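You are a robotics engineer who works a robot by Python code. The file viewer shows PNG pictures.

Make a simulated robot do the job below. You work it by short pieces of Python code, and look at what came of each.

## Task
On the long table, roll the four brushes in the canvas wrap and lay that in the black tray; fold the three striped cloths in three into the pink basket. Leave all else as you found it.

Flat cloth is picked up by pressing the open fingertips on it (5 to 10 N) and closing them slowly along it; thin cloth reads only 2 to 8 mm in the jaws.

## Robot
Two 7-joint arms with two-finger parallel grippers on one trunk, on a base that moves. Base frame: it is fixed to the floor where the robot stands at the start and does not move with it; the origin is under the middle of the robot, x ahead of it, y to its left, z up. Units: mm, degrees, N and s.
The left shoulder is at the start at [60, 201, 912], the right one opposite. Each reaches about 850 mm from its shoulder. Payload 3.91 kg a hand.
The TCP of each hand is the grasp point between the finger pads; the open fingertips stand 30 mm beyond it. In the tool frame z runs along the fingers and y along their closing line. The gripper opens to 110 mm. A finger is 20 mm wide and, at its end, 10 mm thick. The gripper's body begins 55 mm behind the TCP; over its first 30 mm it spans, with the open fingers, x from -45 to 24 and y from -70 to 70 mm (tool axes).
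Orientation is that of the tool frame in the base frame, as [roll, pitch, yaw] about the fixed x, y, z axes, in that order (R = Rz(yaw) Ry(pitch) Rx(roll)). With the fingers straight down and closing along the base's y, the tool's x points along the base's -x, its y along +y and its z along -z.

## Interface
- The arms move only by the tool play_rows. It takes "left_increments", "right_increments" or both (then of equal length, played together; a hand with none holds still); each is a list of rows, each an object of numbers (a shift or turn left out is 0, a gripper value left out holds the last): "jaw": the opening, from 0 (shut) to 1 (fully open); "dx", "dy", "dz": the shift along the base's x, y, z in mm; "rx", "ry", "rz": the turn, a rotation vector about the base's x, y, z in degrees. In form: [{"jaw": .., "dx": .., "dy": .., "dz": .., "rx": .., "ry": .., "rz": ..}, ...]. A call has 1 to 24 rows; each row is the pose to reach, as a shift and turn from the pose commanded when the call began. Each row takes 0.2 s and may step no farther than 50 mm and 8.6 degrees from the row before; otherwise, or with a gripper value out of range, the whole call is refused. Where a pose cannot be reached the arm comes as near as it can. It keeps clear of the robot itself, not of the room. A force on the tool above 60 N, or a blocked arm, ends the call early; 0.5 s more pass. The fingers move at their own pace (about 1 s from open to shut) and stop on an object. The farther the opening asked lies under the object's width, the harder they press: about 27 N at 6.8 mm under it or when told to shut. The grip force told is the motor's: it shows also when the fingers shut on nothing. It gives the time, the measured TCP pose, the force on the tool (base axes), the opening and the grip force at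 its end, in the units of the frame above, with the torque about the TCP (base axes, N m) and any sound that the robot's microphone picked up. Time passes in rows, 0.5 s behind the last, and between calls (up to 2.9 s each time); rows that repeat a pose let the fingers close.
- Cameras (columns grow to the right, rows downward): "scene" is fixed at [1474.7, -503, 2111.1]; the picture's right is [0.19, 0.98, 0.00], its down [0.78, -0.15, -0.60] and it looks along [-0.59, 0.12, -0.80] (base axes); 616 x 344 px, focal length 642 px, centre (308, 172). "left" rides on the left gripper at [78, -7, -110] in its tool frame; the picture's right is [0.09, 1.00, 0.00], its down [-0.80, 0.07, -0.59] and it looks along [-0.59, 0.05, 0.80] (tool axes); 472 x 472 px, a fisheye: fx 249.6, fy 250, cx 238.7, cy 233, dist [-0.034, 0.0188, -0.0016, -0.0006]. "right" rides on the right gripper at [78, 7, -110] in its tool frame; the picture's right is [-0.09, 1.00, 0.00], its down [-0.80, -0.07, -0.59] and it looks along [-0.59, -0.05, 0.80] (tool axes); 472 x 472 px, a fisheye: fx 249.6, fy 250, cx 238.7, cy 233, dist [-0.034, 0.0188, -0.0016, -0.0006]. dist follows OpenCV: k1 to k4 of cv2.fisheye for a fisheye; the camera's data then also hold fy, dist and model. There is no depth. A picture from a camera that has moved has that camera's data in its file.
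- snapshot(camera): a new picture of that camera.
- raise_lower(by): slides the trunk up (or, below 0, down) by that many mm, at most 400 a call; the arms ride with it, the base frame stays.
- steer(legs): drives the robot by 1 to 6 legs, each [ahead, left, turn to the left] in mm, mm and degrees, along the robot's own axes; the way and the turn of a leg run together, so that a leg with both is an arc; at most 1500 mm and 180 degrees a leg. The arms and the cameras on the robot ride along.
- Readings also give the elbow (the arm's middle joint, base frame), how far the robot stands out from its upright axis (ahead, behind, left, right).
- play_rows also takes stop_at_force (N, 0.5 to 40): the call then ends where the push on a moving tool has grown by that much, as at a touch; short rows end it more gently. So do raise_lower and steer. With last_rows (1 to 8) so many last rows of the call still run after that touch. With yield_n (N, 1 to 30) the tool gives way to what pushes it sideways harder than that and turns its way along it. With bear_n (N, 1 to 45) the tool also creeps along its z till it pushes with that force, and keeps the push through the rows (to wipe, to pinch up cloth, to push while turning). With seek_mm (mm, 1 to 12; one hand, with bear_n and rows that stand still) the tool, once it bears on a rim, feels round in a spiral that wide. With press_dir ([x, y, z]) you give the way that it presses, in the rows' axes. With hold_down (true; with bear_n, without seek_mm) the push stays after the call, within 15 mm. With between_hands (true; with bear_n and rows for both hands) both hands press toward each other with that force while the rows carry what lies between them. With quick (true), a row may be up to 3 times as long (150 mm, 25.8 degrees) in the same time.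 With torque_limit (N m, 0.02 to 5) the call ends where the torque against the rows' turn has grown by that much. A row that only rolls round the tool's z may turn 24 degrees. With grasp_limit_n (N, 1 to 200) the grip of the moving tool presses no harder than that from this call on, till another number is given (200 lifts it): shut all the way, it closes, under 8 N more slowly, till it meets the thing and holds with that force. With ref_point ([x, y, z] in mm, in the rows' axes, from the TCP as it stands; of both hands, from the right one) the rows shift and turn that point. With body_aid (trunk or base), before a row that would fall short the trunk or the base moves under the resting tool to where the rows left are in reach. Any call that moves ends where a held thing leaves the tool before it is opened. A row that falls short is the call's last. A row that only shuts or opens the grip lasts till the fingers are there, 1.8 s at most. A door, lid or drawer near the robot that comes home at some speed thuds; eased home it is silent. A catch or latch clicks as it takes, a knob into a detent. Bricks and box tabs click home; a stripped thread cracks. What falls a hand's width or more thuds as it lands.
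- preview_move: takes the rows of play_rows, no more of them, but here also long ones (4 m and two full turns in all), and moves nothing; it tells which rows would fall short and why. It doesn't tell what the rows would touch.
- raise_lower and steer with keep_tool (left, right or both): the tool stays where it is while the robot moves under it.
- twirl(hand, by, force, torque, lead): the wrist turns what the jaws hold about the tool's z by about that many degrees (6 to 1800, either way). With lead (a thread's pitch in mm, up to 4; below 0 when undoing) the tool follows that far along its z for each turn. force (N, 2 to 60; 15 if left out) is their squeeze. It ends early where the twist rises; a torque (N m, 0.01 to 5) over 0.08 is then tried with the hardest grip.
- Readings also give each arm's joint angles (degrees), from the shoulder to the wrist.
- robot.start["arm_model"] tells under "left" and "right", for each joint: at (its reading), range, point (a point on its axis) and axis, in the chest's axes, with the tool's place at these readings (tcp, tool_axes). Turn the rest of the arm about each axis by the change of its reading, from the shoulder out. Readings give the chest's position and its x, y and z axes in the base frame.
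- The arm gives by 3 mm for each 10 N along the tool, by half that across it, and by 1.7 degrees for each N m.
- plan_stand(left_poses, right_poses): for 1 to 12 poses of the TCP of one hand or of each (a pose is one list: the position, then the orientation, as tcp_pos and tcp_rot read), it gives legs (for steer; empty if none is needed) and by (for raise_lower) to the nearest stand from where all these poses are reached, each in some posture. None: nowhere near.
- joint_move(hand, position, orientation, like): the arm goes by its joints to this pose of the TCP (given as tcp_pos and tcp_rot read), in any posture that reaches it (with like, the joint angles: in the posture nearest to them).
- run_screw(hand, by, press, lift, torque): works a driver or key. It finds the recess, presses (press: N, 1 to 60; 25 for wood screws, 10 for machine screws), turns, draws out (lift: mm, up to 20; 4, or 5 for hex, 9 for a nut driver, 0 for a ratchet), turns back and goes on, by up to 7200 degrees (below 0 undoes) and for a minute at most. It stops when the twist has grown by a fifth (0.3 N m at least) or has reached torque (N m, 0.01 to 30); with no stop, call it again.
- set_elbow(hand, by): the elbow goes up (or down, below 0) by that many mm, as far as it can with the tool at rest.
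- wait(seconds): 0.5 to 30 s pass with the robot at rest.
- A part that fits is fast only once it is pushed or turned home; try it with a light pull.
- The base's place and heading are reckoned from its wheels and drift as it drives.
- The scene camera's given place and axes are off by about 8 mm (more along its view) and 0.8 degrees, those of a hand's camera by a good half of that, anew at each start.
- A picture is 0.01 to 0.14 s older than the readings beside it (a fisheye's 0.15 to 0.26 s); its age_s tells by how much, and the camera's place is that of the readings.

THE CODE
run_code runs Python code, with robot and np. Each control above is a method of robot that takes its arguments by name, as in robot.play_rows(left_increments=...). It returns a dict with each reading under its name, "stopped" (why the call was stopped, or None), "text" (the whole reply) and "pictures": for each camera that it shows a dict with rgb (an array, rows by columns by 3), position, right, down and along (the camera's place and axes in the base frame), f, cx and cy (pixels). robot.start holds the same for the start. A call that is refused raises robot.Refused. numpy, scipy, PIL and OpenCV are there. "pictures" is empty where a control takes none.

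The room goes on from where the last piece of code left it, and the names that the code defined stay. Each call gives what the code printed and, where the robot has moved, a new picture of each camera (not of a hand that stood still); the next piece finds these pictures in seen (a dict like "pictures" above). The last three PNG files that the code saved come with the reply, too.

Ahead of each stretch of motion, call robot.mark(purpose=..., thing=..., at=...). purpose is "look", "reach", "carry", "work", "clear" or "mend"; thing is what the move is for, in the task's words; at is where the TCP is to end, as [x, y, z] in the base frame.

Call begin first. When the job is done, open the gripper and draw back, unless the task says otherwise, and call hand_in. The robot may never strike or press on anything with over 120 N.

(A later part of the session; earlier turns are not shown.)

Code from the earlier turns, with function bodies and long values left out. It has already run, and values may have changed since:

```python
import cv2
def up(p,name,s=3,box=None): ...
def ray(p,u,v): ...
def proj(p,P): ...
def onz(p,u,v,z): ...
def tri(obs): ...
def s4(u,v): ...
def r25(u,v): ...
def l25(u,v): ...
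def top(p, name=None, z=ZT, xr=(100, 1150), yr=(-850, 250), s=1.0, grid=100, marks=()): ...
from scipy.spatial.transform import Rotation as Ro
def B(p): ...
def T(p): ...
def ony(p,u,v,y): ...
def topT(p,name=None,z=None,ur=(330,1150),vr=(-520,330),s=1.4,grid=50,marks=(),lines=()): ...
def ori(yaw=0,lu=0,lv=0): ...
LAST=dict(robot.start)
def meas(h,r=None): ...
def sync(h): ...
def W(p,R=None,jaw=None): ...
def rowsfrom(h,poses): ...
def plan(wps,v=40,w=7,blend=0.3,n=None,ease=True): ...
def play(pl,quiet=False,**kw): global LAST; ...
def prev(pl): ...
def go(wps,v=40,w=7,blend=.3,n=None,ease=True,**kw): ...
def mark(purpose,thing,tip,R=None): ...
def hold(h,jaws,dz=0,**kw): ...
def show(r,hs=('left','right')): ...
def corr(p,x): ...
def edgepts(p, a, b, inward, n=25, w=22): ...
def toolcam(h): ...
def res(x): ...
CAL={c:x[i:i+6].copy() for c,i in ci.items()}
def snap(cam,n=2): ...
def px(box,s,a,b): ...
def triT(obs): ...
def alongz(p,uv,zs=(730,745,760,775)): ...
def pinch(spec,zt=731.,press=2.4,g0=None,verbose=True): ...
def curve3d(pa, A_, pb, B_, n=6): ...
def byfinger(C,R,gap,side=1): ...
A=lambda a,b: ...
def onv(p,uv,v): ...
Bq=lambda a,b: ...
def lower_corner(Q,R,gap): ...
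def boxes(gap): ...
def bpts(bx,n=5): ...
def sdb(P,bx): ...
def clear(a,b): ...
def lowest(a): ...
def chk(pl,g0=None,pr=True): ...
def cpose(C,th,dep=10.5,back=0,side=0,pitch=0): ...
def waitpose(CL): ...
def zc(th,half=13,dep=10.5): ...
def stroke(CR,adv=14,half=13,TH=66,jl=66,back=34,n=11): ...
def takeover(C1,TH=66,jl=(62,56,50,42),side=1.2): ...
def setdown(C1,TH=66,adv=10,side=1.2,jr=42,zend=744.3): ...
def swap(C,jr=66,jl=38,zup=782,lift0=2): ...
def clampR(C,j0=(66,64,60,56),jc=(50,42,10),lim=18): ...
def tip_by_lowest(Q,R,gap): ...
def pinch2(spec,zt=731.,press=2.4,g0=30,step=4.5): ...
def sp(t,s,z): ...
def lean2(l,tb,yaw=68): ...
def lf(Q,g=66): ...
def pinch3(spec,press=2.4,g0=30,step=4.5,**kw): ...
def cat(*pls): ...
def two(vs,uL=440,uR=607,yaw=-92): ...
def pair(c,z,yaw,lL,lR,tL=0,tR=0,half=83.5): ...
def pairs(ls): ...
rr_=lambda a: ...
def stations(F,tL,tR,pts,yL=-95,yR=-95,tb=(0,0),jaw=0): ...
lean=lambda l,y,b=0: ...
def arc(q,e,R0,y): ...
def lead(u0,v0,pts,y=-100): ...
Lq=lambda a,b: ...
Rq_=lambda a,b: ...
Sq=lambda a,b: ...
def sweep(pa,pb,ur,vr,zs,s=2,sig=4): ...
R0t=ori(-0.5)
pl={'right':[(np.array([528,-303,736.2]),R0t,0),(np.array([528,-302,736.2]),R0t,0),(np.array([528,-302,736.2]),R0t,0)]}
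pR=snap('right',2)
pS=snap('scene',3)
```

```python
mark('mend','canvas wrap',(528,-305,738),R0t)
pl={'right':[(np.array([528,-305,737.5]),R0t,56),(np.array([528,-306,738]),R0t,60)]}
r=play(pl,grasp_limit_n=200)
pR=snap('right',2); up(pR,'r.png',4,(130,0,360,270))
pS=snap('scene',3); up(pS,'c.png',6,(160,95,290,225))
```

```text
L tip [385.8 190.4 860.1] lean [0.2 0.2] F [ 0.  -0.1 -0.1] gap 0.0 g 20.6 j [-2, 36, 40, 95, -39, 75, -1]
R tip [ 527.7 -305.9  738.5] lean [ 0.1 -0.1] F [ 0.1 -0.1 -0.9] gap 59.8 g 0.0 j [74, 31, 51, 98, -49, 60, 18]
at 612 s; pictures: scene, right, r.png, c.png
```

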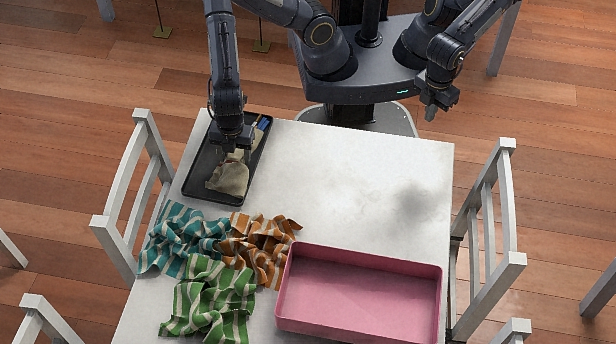

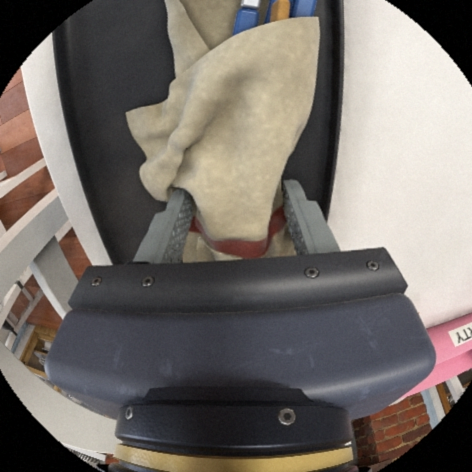

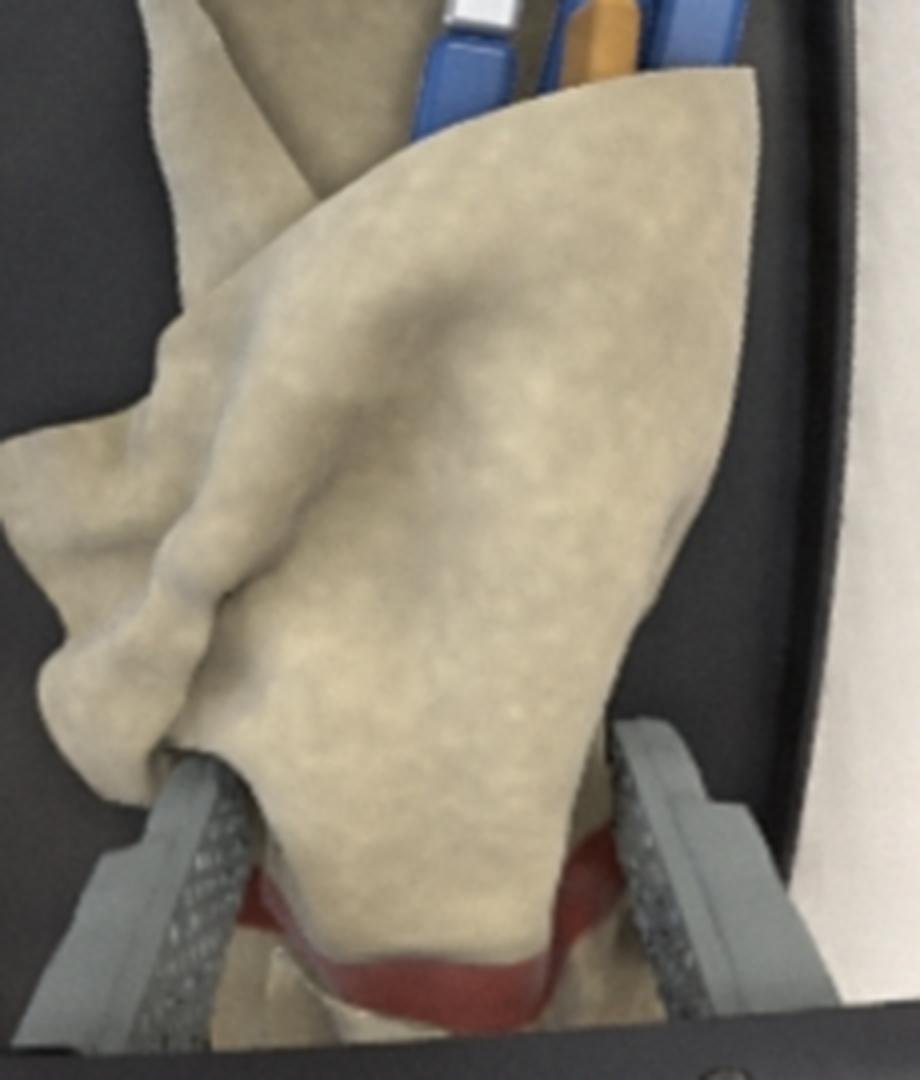

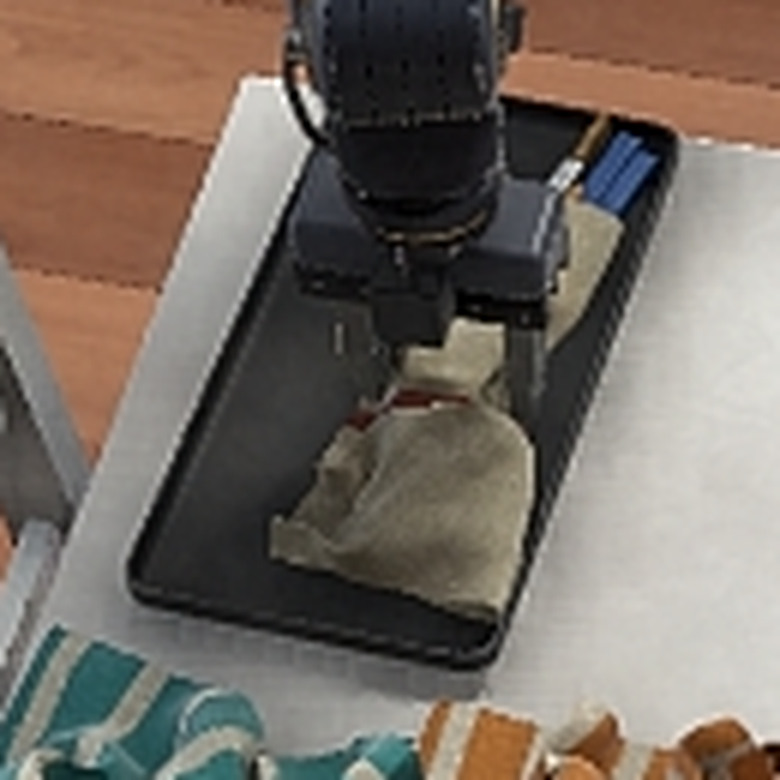

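```python
mark('mend','brushes',(490,-300,815),R0t)
r=go({'right':[W((528,-306,775),R0t,64),W((495,-298,815),R0t,64)]},v=18)
pA=snap('right',3); up(pA,'r.png',2)
pS=snap('scene',4); topT(pS,'b.png',z=742,ur=(320,710),vr=(-450,-210),s=2.4,grid=20)
topT(pA,'a.png',z=744,ur=(330,660),vr=(-430,-220),s=3,grid=20)
```

```text
L tip [385.9 190.5 860.1] lean [0.2 0.2] F [ 0.1 -0.2 -0.1] gap 0.0 g 20.1 j [-2, 36, 40, 95, -39, 75, -1]
R tip [ 495.2 -297.9  815.8] lean [ 0.1 -0.2] F [-0.2  0.2 -0.1] gap 63.7 g 0.2 j [82, 17, 59, 101, -36, 65, 11]
at 614 s; pictures: scene, right, r.png, b.png, a.png
```

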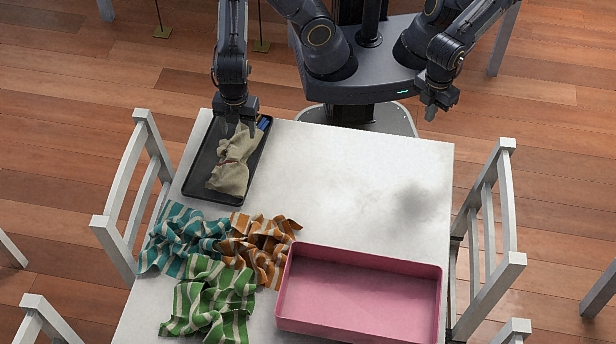

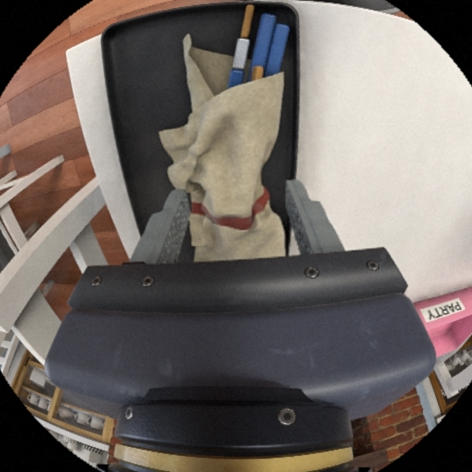

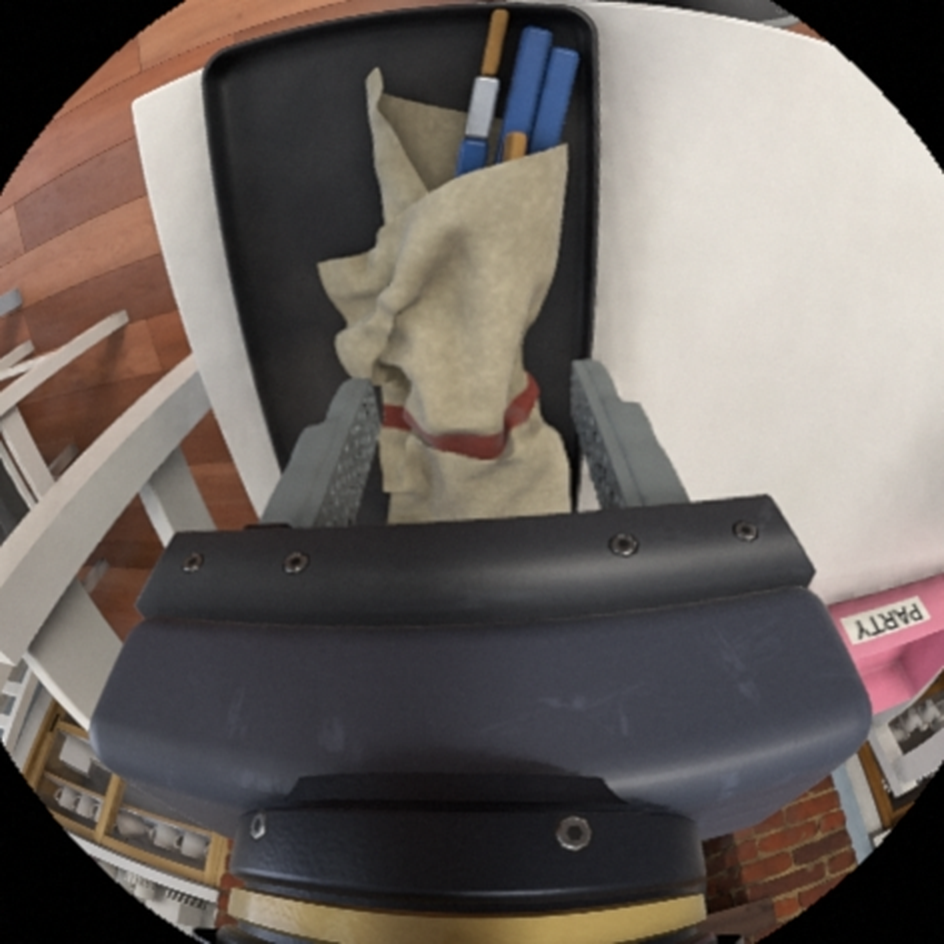

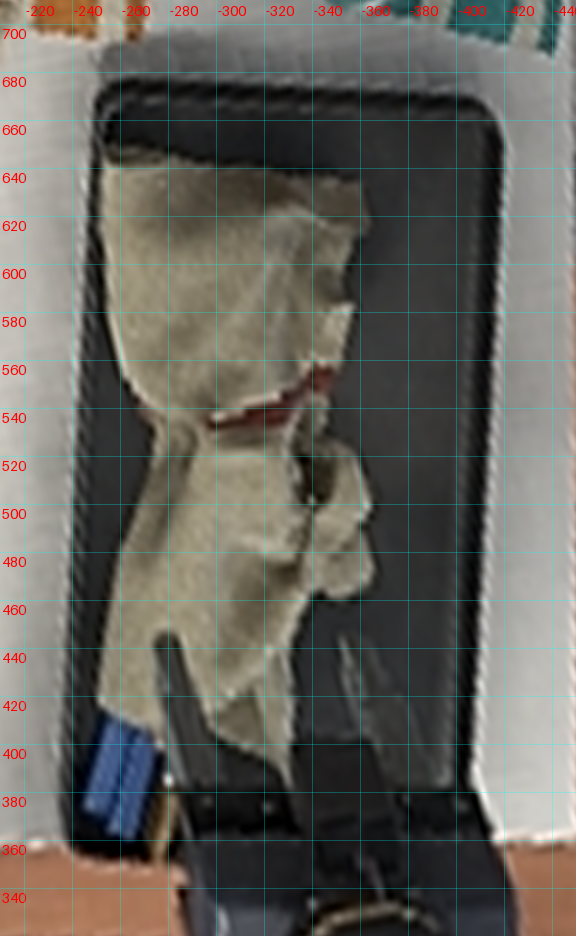

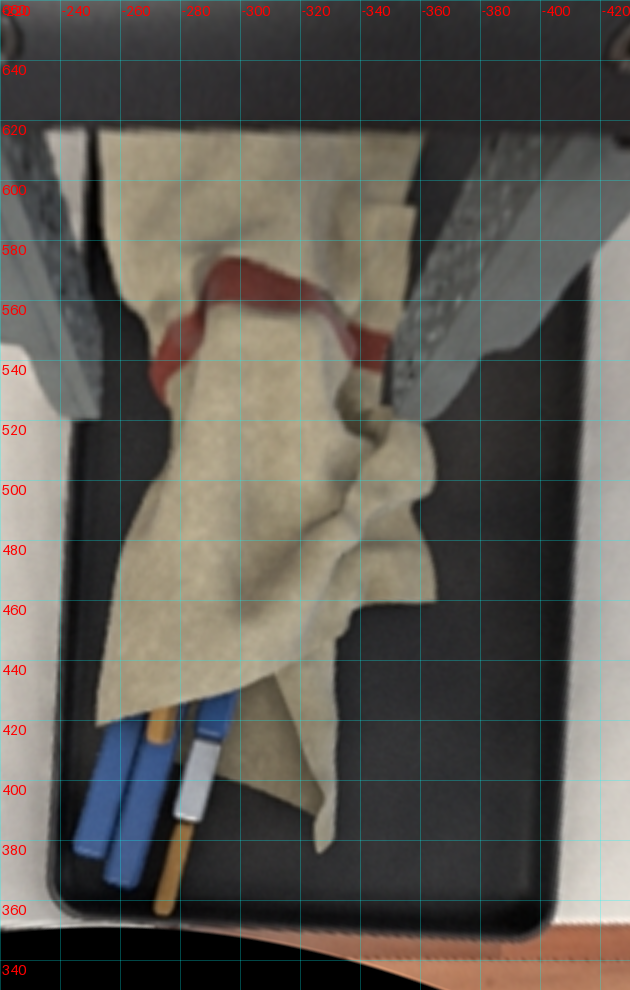

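```python
import linecache,re
ks=sorted([k for k in linecache.cache if re.match(r'code\d+$',k)],key=lambda k:int(k[4:]))
print(len(ks),ks[0],ks[-1])
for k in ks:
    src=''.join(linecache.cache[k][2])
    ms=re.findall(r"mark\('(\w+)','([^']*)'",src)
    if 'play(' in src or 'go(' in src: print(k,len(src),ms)
p0=corr(robot.start['pictures']['scene'],CAL['scene'])
topT(p0,'b.png',z=731,ur=(330,1100),vr=(-500,300),s=1.3,grid=50)
```

```text
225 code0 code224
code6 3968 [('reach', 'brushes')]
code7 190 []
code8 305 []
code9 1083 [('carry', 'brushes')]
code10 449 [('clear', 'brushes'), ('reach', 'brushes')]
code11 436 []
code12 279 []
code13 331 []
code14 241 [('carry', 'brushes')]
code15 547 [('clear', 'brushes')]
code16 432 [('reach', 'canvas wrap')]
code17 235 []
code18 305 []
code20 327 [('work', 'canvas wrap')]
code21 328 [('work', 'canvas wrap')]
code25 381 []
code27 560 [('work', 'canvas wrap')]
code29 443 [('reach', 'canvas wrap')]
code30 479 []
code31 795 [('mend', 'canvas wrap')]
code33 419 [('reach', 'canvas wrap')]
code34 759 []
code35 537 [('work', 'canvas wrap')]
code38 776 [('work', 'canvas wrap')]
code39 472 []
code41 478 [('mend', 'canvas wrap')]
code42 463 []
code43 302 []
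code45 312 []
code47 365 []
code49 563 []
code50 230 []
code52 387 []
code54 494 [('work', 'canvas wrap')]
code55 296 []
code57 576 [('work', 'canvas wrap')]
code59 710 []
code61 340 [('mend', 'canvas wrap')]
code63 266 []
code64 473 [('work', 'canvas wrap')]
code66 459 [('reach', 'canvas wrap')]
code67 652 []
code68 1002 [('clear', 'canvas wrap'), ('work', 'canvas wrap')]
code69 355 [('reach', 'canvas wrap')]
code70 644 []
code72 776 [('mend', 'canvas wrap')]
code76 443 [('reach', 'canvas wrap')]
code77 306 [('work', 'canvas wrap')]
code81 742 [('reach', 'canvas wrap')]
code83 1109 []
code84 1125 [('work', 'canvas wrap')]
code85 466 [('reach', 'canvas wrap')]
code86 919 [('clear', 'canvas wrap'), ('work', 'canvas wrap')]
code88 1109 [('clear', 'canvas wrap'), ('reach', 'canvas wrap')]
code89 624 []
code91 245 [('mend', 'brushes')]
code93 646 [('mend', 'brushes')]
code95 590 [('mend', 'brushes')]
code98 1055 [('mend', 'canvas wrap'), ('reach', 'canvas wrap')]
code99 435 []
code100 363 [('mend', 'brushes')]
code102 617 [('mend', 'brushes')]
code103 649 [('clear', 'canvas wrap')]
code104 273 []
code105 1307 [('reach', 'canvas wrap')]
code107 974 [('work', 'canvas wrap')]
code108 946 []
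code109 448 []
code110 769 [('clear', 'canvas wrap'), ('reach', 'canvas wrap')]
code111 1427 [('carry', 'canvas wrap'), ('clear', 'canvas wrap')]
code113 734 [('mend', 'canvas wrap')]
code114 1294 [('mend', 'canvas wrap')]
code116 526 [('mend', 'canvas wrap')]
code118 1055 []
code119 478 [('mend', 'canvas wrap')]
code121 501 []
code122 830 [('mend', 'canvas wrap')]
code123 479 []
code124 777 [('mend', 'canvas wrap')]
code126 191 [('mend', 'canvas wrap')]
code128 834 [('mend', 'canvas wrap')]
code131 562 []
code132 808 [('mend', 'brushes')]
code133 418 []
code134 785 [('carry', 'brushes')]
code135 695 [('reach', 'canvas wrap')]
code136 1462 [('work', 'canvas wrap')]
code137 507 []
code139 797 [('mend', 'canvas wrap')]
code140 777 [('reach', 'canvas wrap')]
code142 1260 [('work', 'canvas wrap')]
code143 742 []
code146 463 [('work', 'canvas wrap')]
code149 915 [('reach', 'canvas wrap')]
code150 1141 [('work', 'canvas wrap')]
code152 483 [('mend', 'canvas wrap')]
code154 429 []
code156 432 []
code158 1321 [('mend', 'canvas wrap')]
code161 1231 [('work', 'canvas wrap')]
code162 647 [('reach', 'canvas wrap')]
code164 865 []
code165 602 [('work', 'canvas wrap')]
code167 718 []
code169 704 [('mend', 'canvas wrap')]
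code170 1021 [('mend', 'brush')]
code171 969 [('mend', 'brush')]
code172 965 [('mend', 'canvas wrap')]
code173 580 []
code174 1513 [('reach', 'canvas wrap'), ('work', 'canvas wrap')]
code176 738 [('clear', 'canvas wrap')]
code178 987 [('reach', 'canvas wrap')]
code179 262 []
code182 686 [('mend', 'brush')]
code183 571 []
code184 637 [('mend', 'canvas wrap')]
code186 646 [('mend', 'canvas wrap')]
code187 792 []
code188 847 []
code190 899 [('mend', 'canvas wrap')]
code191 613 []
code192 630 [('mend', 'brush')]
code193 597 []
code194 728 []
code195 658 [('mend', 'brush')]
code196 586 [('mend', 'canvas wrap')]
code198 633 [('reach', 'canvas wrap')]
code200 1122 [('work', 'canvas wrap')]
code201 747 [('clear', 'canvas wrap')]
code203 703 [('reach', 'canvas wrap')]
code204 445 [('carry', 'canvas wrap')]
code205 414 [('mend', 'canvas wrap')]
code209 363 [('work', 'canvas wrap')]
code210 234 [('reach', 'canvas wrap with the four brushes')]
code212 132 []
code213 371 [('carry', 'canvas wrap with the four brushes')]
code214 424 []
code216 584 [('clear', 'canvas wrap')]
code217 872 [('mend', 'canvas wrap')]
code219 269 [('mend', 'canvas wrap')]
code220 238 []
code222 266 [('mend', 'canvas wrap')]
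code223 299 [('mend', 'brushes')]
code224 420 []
at 614 s; pictures: b.png
```

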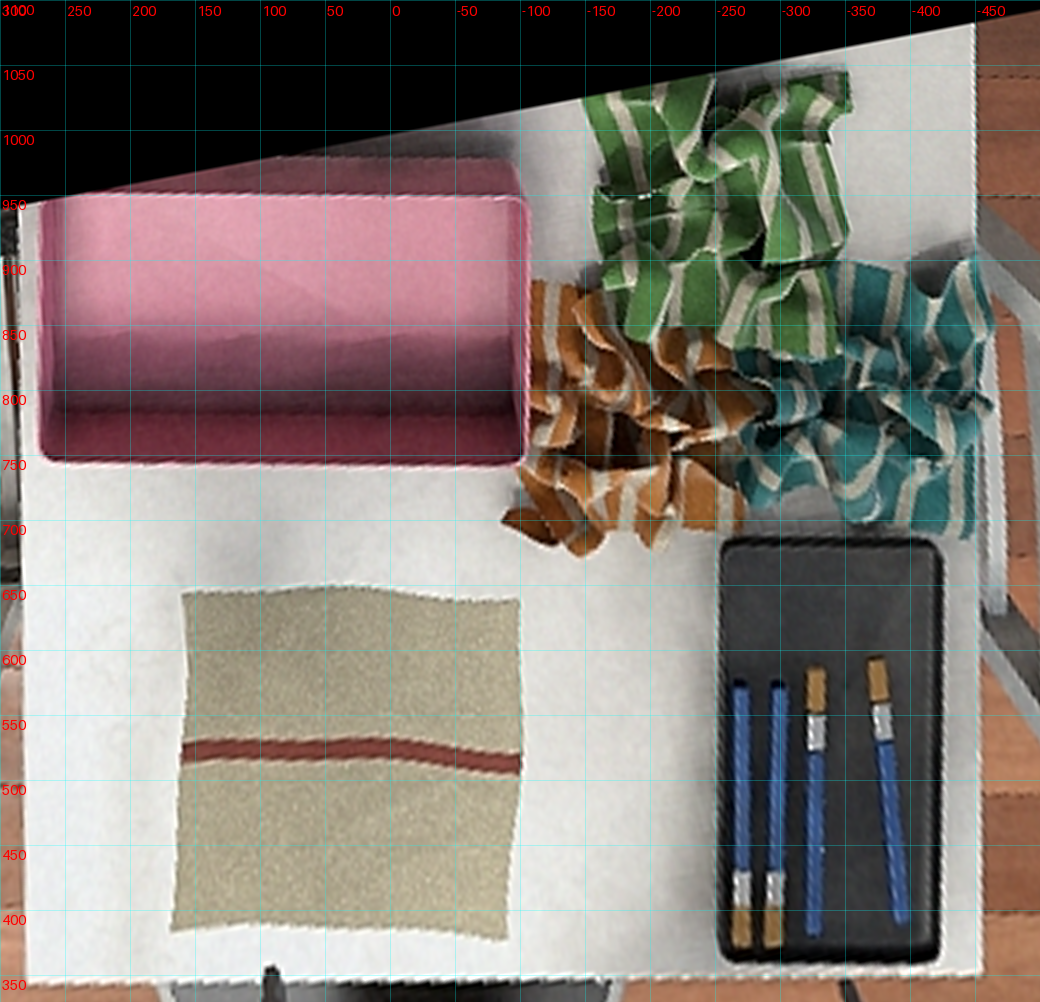

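```python
aa=np.array([1.,0,0]); ee=np.array([0,1.,0])
sync('left'); sync('right')
for l,b in ((30,0),(38,-5),(42,-10)):
    RLa=lean(l,-90,b); RRa=lean(12,-90,4)
    pl=plan({'left':[W([400,60,860],lean(l*.4,-60,b*.4),20),W([440,-200,820],lean(l*.85,-85,b),30),W([470,-345,775],RLa,30),W([478,-352,735],RLa,30)],
             'right':[W([560,-320,825],lean(4,-35),40),W([615,-345,810],lean(10,-75,3),30),W([622,-350,778],RRa,30),W([618,-350,735],RRa,30)]},v=42,w=8,blend=.3)
    o=chk(pl,pr=False); print(l,b,o.min(0)); r=prev(pl)
```

```text
30 0 [ 11.1233612  730.         731.18203587]
preview 18 rows: left hand would fall short: row 17, 18 (row 17: joint 4 at its end (1 is at the shoulder); short by 25.0 mm and 0.0 degrees; no clear posture reaches the last pose from here; it does with the base 0.0 mm ahead and -100.0 to the left; it does with the tool turned by [-9.0, -24.0, 15.0] degrees about the base axes; with body_aid the robot looks for a place from which the rows are in reach)
38 -5 [  3.39032015 726.68791946 731.18203587]
preview 18 rows: left hand would fall short: row 17, 18 (row 17: joint 4 at its end (1 is at the shoulder); short by 9.0 mm and 0.0 degrees; no clear posture reaches the last pose from here; it does with the base 0.0 mm ahead and -100.0 to the left; it does with the tool turned by [-7.0, -23.0, 18.0] degrees about the base axes; with body_aid the robot looks for a place from which the rows are in reach)
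42 -10 [-1.80572031e-01  7.24069145e+02  7.31182036e+02]
preview 18 rows: left hand would fall short: row 17, 18 (row 17: joint 4 at its end (1 is at the shoulder); short by 13.0 mm and 0.0 degrees; no clear posture reaches the last pose from here; it does with the base 0.0 mm ahead and -100.0 to the left; it does with the tool turned by [-5.0, -22.0, 20.0] degrees about the base axes; with body_aid the robot looks for a place from which the rows are in reach)
at 614 s; pictures: scene
```

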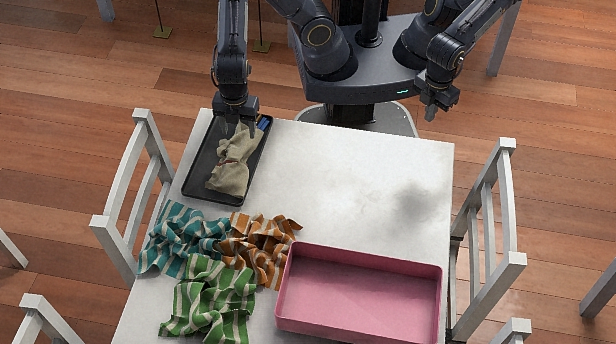

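```python
pL=snap('left',3); print(T(pL['position']))
topT(pL,'a.png',z=0,ur=(-400,700),vr=(-600,700),s=.8,grid=100)
topT(pS,'b.png',z=0,ur=(-900,600),vr=(-1100,900),s=.55,grid=100)
up(pL,'c.png',5,(180,40,330,150))
print(robot.start['text'][:1500])
```

```text
[ 320.33999171  236.88369656 1003.15527053]
t: 0.0
left_tcp_pos: [471.8, -29.4, 901.9]
left_tcp_rot: [180.0, 0.0, -180.0]
left_force: [0.0, 0.0, 0.0]
left_wrist_torque: [0.0, 0.0, 0.0]
left_finger_gap: 110.1
left_grasp_force: 0.0
left_joint angles: [-38.8, 41.6, -6.9, 76.8, -12.6, 73.3, 38.0]
left_elbow: [235.0, 156.0, 1198.0]
right_tcp_pos: [354.2, -396.5, 940.9]
right_tcp_rot: [-180.0, -0.1, -180.0]
right_force: [0.0, 0.0, 0.0]
right_wrist_torque: [0.0, 0.0, 0.0]
right_finger_gap: 110.1
right_grasp_force: 0.0
right_joint angles: [17.5, 0.3, -1.7, 99.0, -19.6, 74.7, -14.9]
right_elbow: [62.0, -318.0, 1229.1]
trunk travel left (down, up): [-356.0, 234.0]
robot x, y, heading: [-0.3, 0.4, -0.4]
stands out: [520.0, 290.0, 300.0, 470.0]
chest position: [1.4, -0.9, 911.8]
chest axes: [[1.0, 0.0, -0.0016], [0.0, 1.0, 0.001], [0.0016, -0.001, 1.0]]
at 614 s; pictures: a.png, b.png, c.png
```

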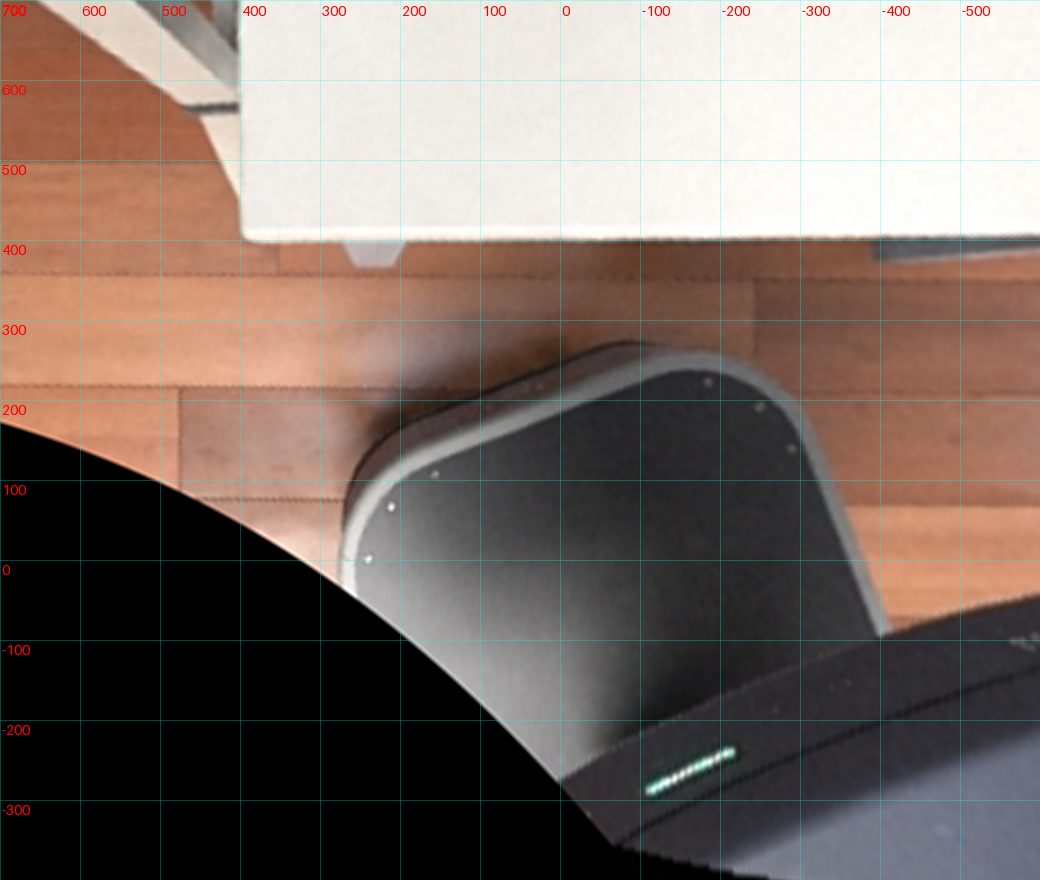

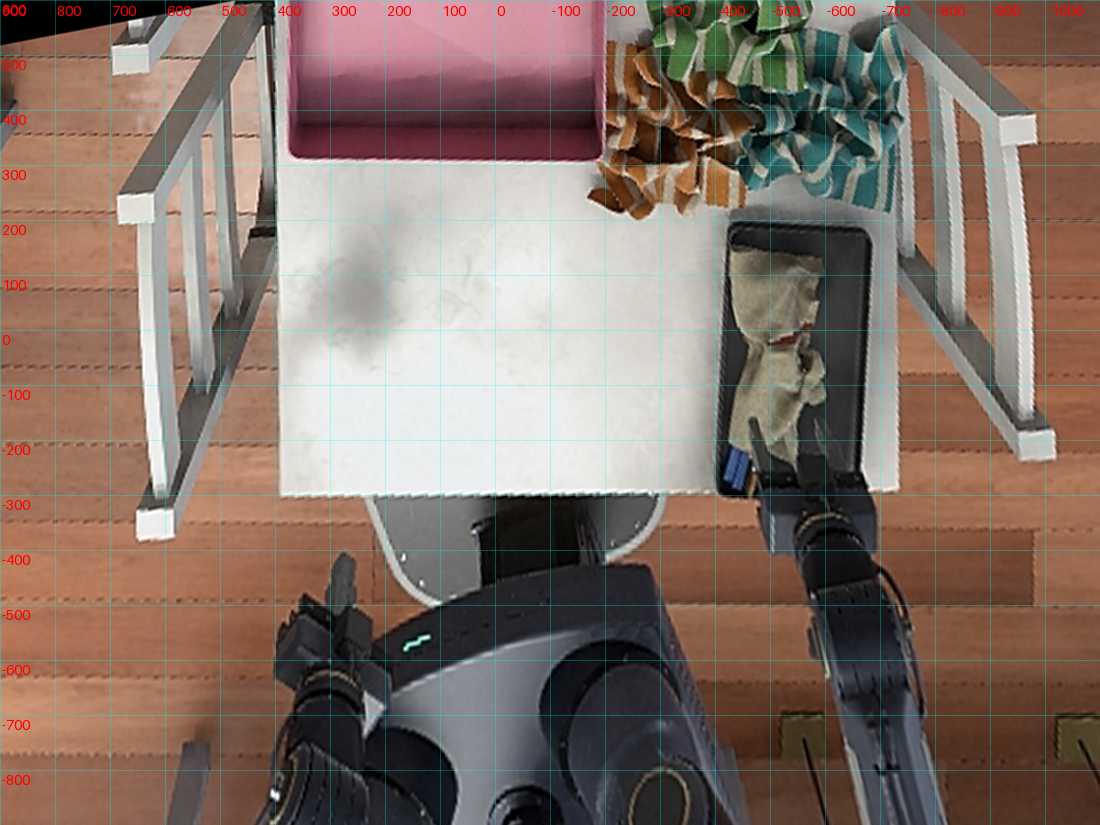

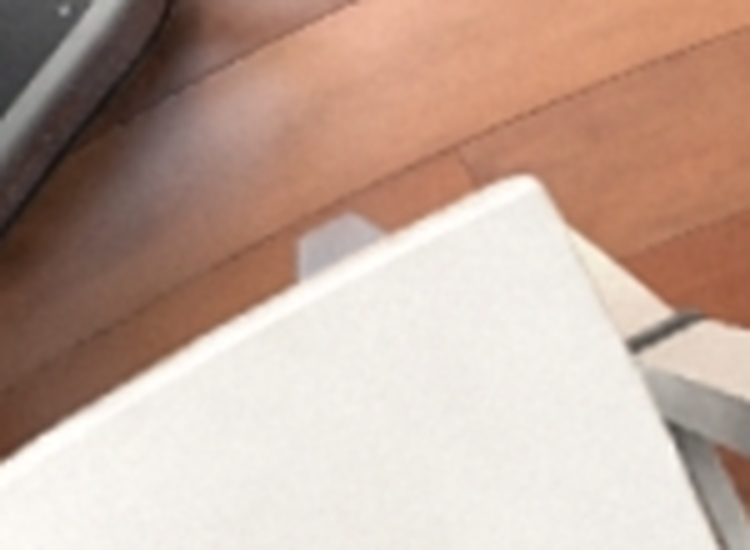

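```python
def basepose(r=None):
    r=r or LAST
    m=re.search(r'robot x, y, heading: \[([^\]]*)\]',r['text']); x,y,h=[float(a) for a in m.group(1).split(',')]
    return T(np.array([x,y,0.]))[:2],h+21.2
def leg_to(u,v,hd=0):
    p,h=basepose(); th=hd-h
    d=Ro.from_euler('z',-(h+th/2),degrees=True).apply([u-p[0],v-p[1],0])[:2]/np.sinc(np.radians(th)/2/np.pi)
    return [float(round(d[0],1)),float(round(d[1],1)),float(round(th,2))]
print(basepose()); leg=leg_to(100,-110,0); print(leg)
mark('mend','canvas wrap',(495,-298,815),R0t)
r=robot.steer(legs=[leg],keep_tool='right'); LAST=r; sync('left'); sync('right'); show(r); print(basepose())
print([l for l in r['text'].split('\n') if 'elbow' in l or 'stands' in l or 'chest p' in l])
pS=snap('scene',2); up(pS,'s.png',2)
```

```text
(array([-0.42434697,  0.26444215]), 20.8)
[79.3, -127.3, -20.8]
L tip [528.7 -68.5 860.1] lean [0.2 0.2] F [-0.1 -0.  -0.1] gap 0.0 g 20.4 j [-2, 36, 40, 95, -39, 75, -1]
R tip [ 494.  -298.1  815.5] lean [0.2 0.3] F [ 0.2 -0.2 -0.4] gap 63.7 g 0.1 j [38, 28, 61, 113, -47, 70, 46]
(array([ 101.14413485, -110.60942087]), 0.1999999999999993)
['left_elbow: [397.0, 41.0, 1174.0]', 'right_elbow: [85.0, -573.0, 1161.0]', 'stands out: [490.0, 290.0, 360.0, 480.0]', 'chest position: [55.6, -139.2, 913.5]']
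at 617 s; pictures: scene, left, s.png
```

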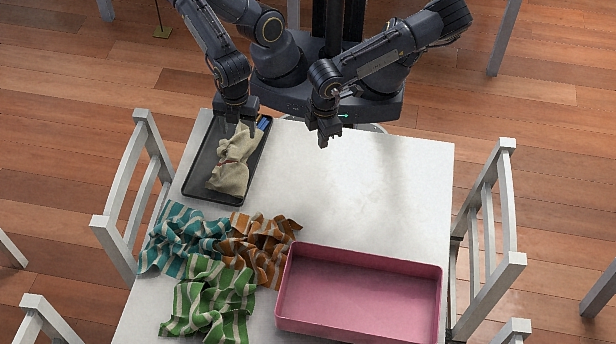

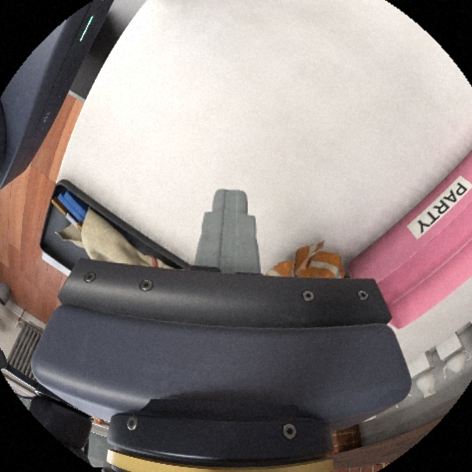

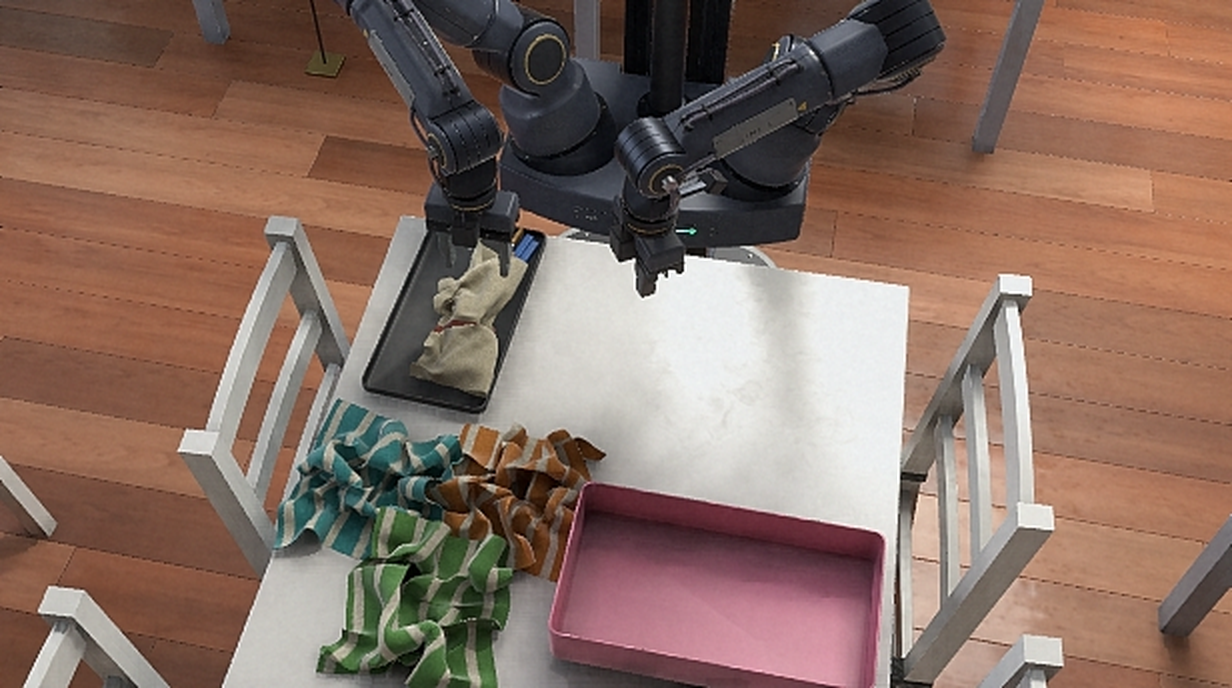

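```python
pA2=snap('right',3)
a=topT(pA,None,744,(360,540),(-400,-230),3).mean(-1).astype(np.float32); b=topT(pA2,None,744,(360,540),(-400,-230),3).mean(-1).astype(np.float32)
wm=np.eye(2,3,dtype=np.float32)
cc,wm=cv2.findTransformECC(a,b,wm,cv2.MOTION_EUCLIDEAN,(3,200,1e-6),None,5)
c=np.array([a.shape[1]/2,a.shape[0]/2]); dd=(wm[:,:2]@c+wm[:,2]-c)/3
print(cc,'apparent shift u,v',-dd[1],-dd[0],'rot',np.degrees(np.arctan2(wm[1,0],wm[0,0])))
for l,b_,lr in ((10,0,0),(20,2,0),(25,3,0)):
    RLa=lean(l,-90,b_); RRa=lean(lr,-90,-2)
    pl=plan({'left':[W([490,-110,850],lean(l*.3,-65,b_*.4),20),W([462,-230,820],lean(l*.85,-85,b_),30),W([470,-345,775],RLa,30),W([478,-352,737],RLa,30)],
             'right':[W([570,-320,825],lean(0,-35),40),W([620,-345,810],lean(0,-75,-2),30),W([622,-350,778],RRa,30),W([618,-350,737],RRa,30)]},v=36,w=8,blend=.3)
    o=chk(pl,pr=False); print(l,b_,o.min(0)); r=prev(pl)
```

```text
0.9829101262528022 apparent shift u,v -0.16138480991745988 -0.6757502999777595 rot 0.20688707
10 0 [ 23.0030076  735.26351822 736.12751258]
preview 16 rows: every row is in reach
20 2 [ 25.99017304 732.70939464 736.12751258]
preview 16 rows: every row is in reach
25 3 [ 27.44469111 731.47121031 736.12751258]
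preview 16 rows: every row is in reach
at 617 s; pictures: scene
```

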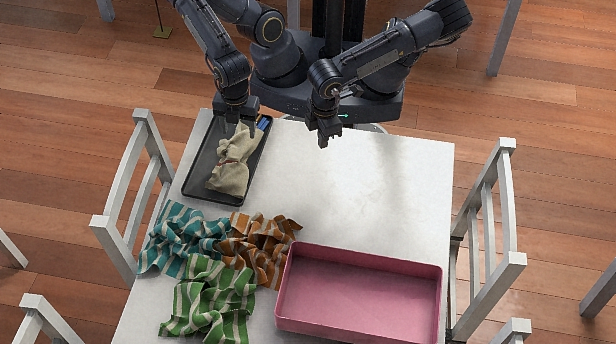

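```python
RLa=lean(8,-90,0); RRa=lean(0,-90,0)
mark('mend','canvas wrap',(478,-352,735),RLa)
pl=plan({'left':[W([488,-110,850],lean(3,-65,1),20),W([460,-230,820],lean(8,-85,2),30),W([468,-345,778],RLa,30)],
         'right':[W([570,-320,825],lean(0,-35),40),W([620,-345,810],lean(0,-75,-2),30),W([622,-352,778],RRa,30)]},v=36,w=8,blend=.3)
o=chk(pl,pr=False); print(o.min(0)); r=prev(pl)
if 'every row' in r['text'] and o[:,0].min()>5:
    r=play(pl)
pL=snap('left',3);pR=snap('right',3)
topT(pL,'a.png',z=737,ur=(400,570),vr=(-410,-260),s=5,grid=10)
topT(pR,'b.png',z=737,ur=(530,690),vr=(-410,-260),s=5,grid=10)
```

```text
[ 34.         776.60826899 778.        ]
preview 15 rows: every row is in reach
L tip [ 467.6 -344.6  777.7] lean [-0.   7.9] F [-0.6  0.4  0.2] gap 29.8 g 0.1 j [-31, 68, 42, 75, -50, 68, -7]
R tip [ 622.  -351.6  777.9] lean [ 0.2 -0. ] F [ 0.2 -0.2  0. ] gap 29.8 g 0.0 j [24, 40, 35, 87, -46, 69, 117]
at 620 s; pictures: scene, right, left, a.png, b.png
```

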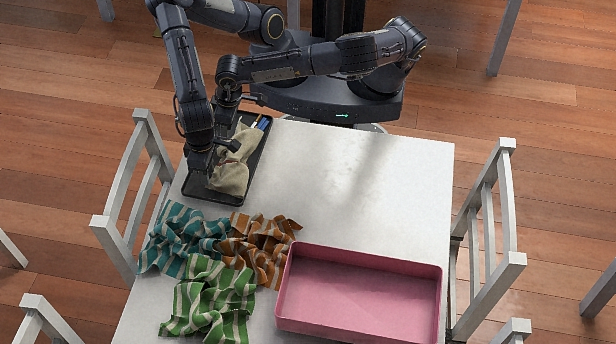

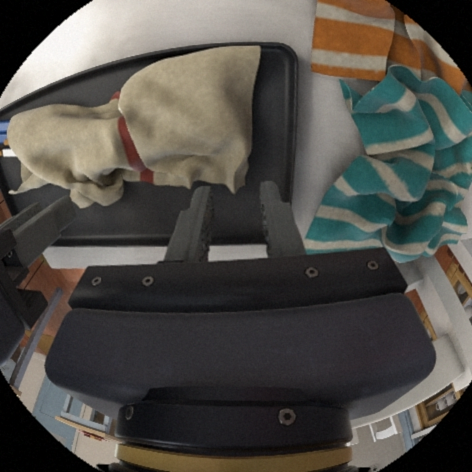

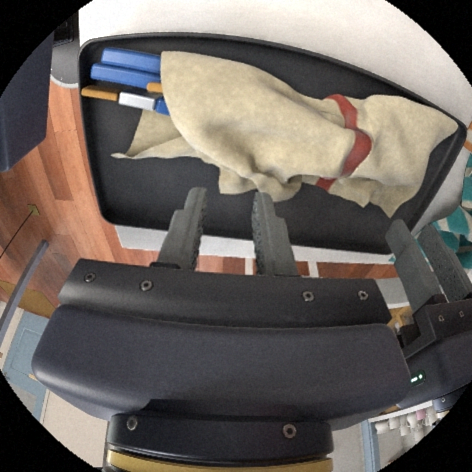

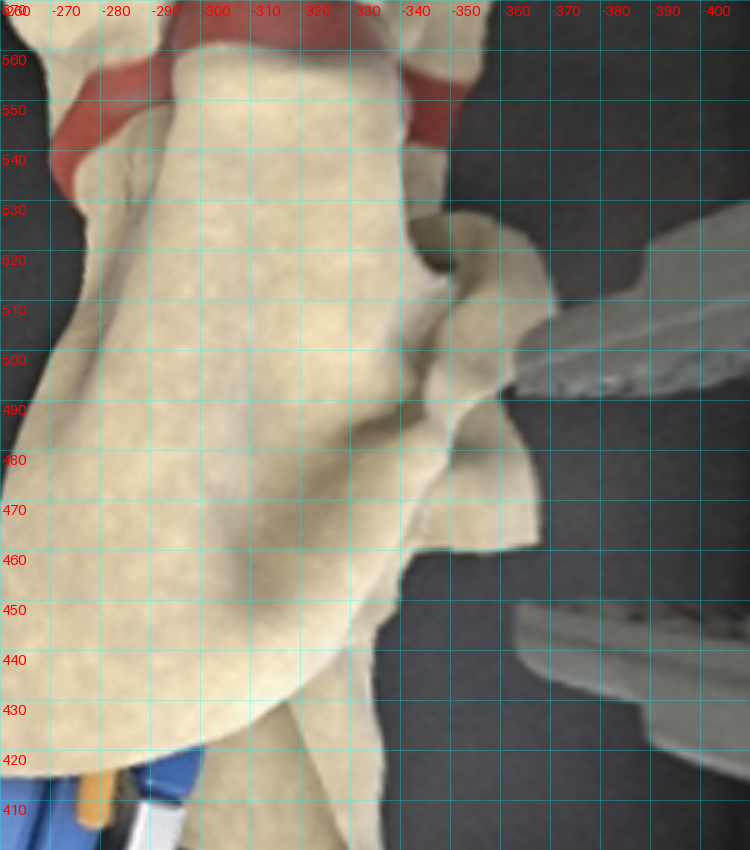

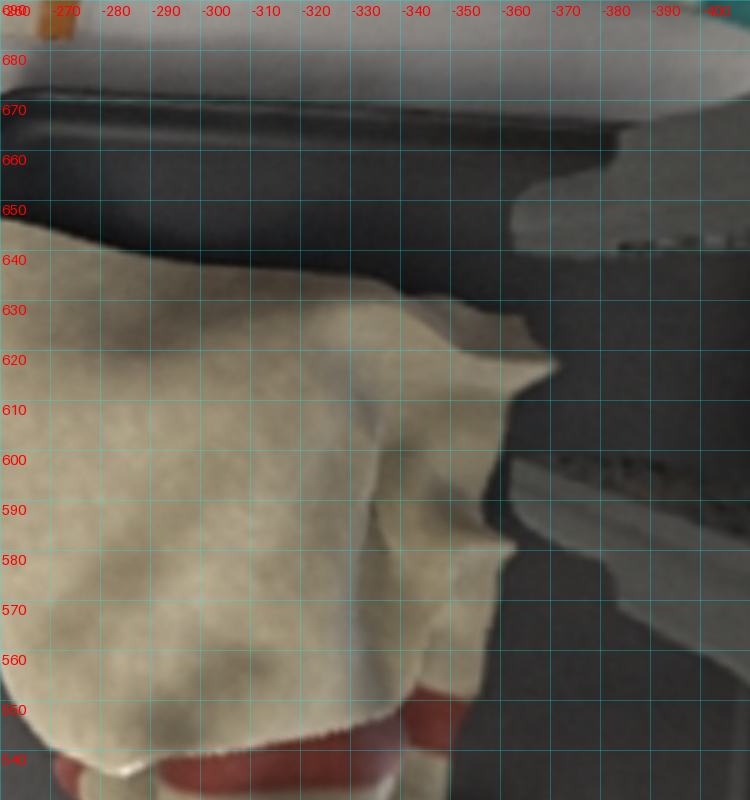

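```python
sync('left'); sync('right')
RLa=lean(3,-90,0); RRa=ori(-92)
ppL=pinch3({'left':(481,-357,735.2,RLa,0)},g0=25); ppR=pinch3({'right':(618,-351,734.8,RRa,0)},g0=27)
print(len(ppL['left']),len(ppR['right']))
pp={**ppL,**ppR}
pa=plan({'left':[W(pp['left'][0][0]+[0,0,8],RLa,25)],'right':[W(pp['right'][0][0]+[0,0,8],RRa,27)]},v=14,w=6)
o=chk(cat(pa,pp),pr=False); print(o.min(0)); r=prev(cat(pa,pp))
if 'every row' in r['text'] and o[:,0].min()>5:
    r=play(cat(pa,pp),grasp_limit_n=200)
    if min(r['left_finger_gap'],r['right_finger_gap'])>1.3:
        pl=plan({'left':[W([479,-352,757],RLa,0),W([468,-330,800],lean(6,-90),0),W([460,-305,835],lean(10,-90),0)],
                 'right':[W([618,-347,757],RRa,0),W([624,-328,800],lean(4,-91),0),W([630,-305,835],lean(8,-90),0)]},v=16,w=6,blend=.25)
        r=prev(pl)
        if 'every row' in r['text']: r=play(pl)
pL=snap('left',1);pR=snap('right',1);pS=snap('scene',3)
up(pL,'a.png',2); up(pR,'b.png',2); up(pS,'c.png',6,(160,95,290,225))
```

```text
8 8
[ 16.12916346 732.17664044 732.3       ]
preview 13 rows: every row is in reach
L tip [ 481.8 -357.9  735.3] lean [0.1 3.3] F [-0.4  0.4  6. ] gap 2.6 g 3.7 j [-34, 75, 38, 66, -51, 70, -10]
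R tip [ 618.  -351.   735.1] lean [-0.2  0.3] F [ 0.  -0.6  7. ] gap 2.6 g 2.5 j [24, 43, 33, 90, -49, 63, 121]
preview 9 rows: every row is in reach
L tip [ 461.9 -304.8  836. ] lean [-0.3  9.8] F [3.7 0.2 0.2] gap 3.2 g 5.6 j [-26, 57, 46, 82, -46, 69, -8]
R tip [ 629.2 -305.3  835. ] lean [0.2 7.9] F [-3.9 -0.1 -0.7] gap 2.2 g 26.8 j [11, 40, 34, 82, -48, 81, 124]
at 631 s; pictures: scene, right, left, a.png, b.png, c.png
```

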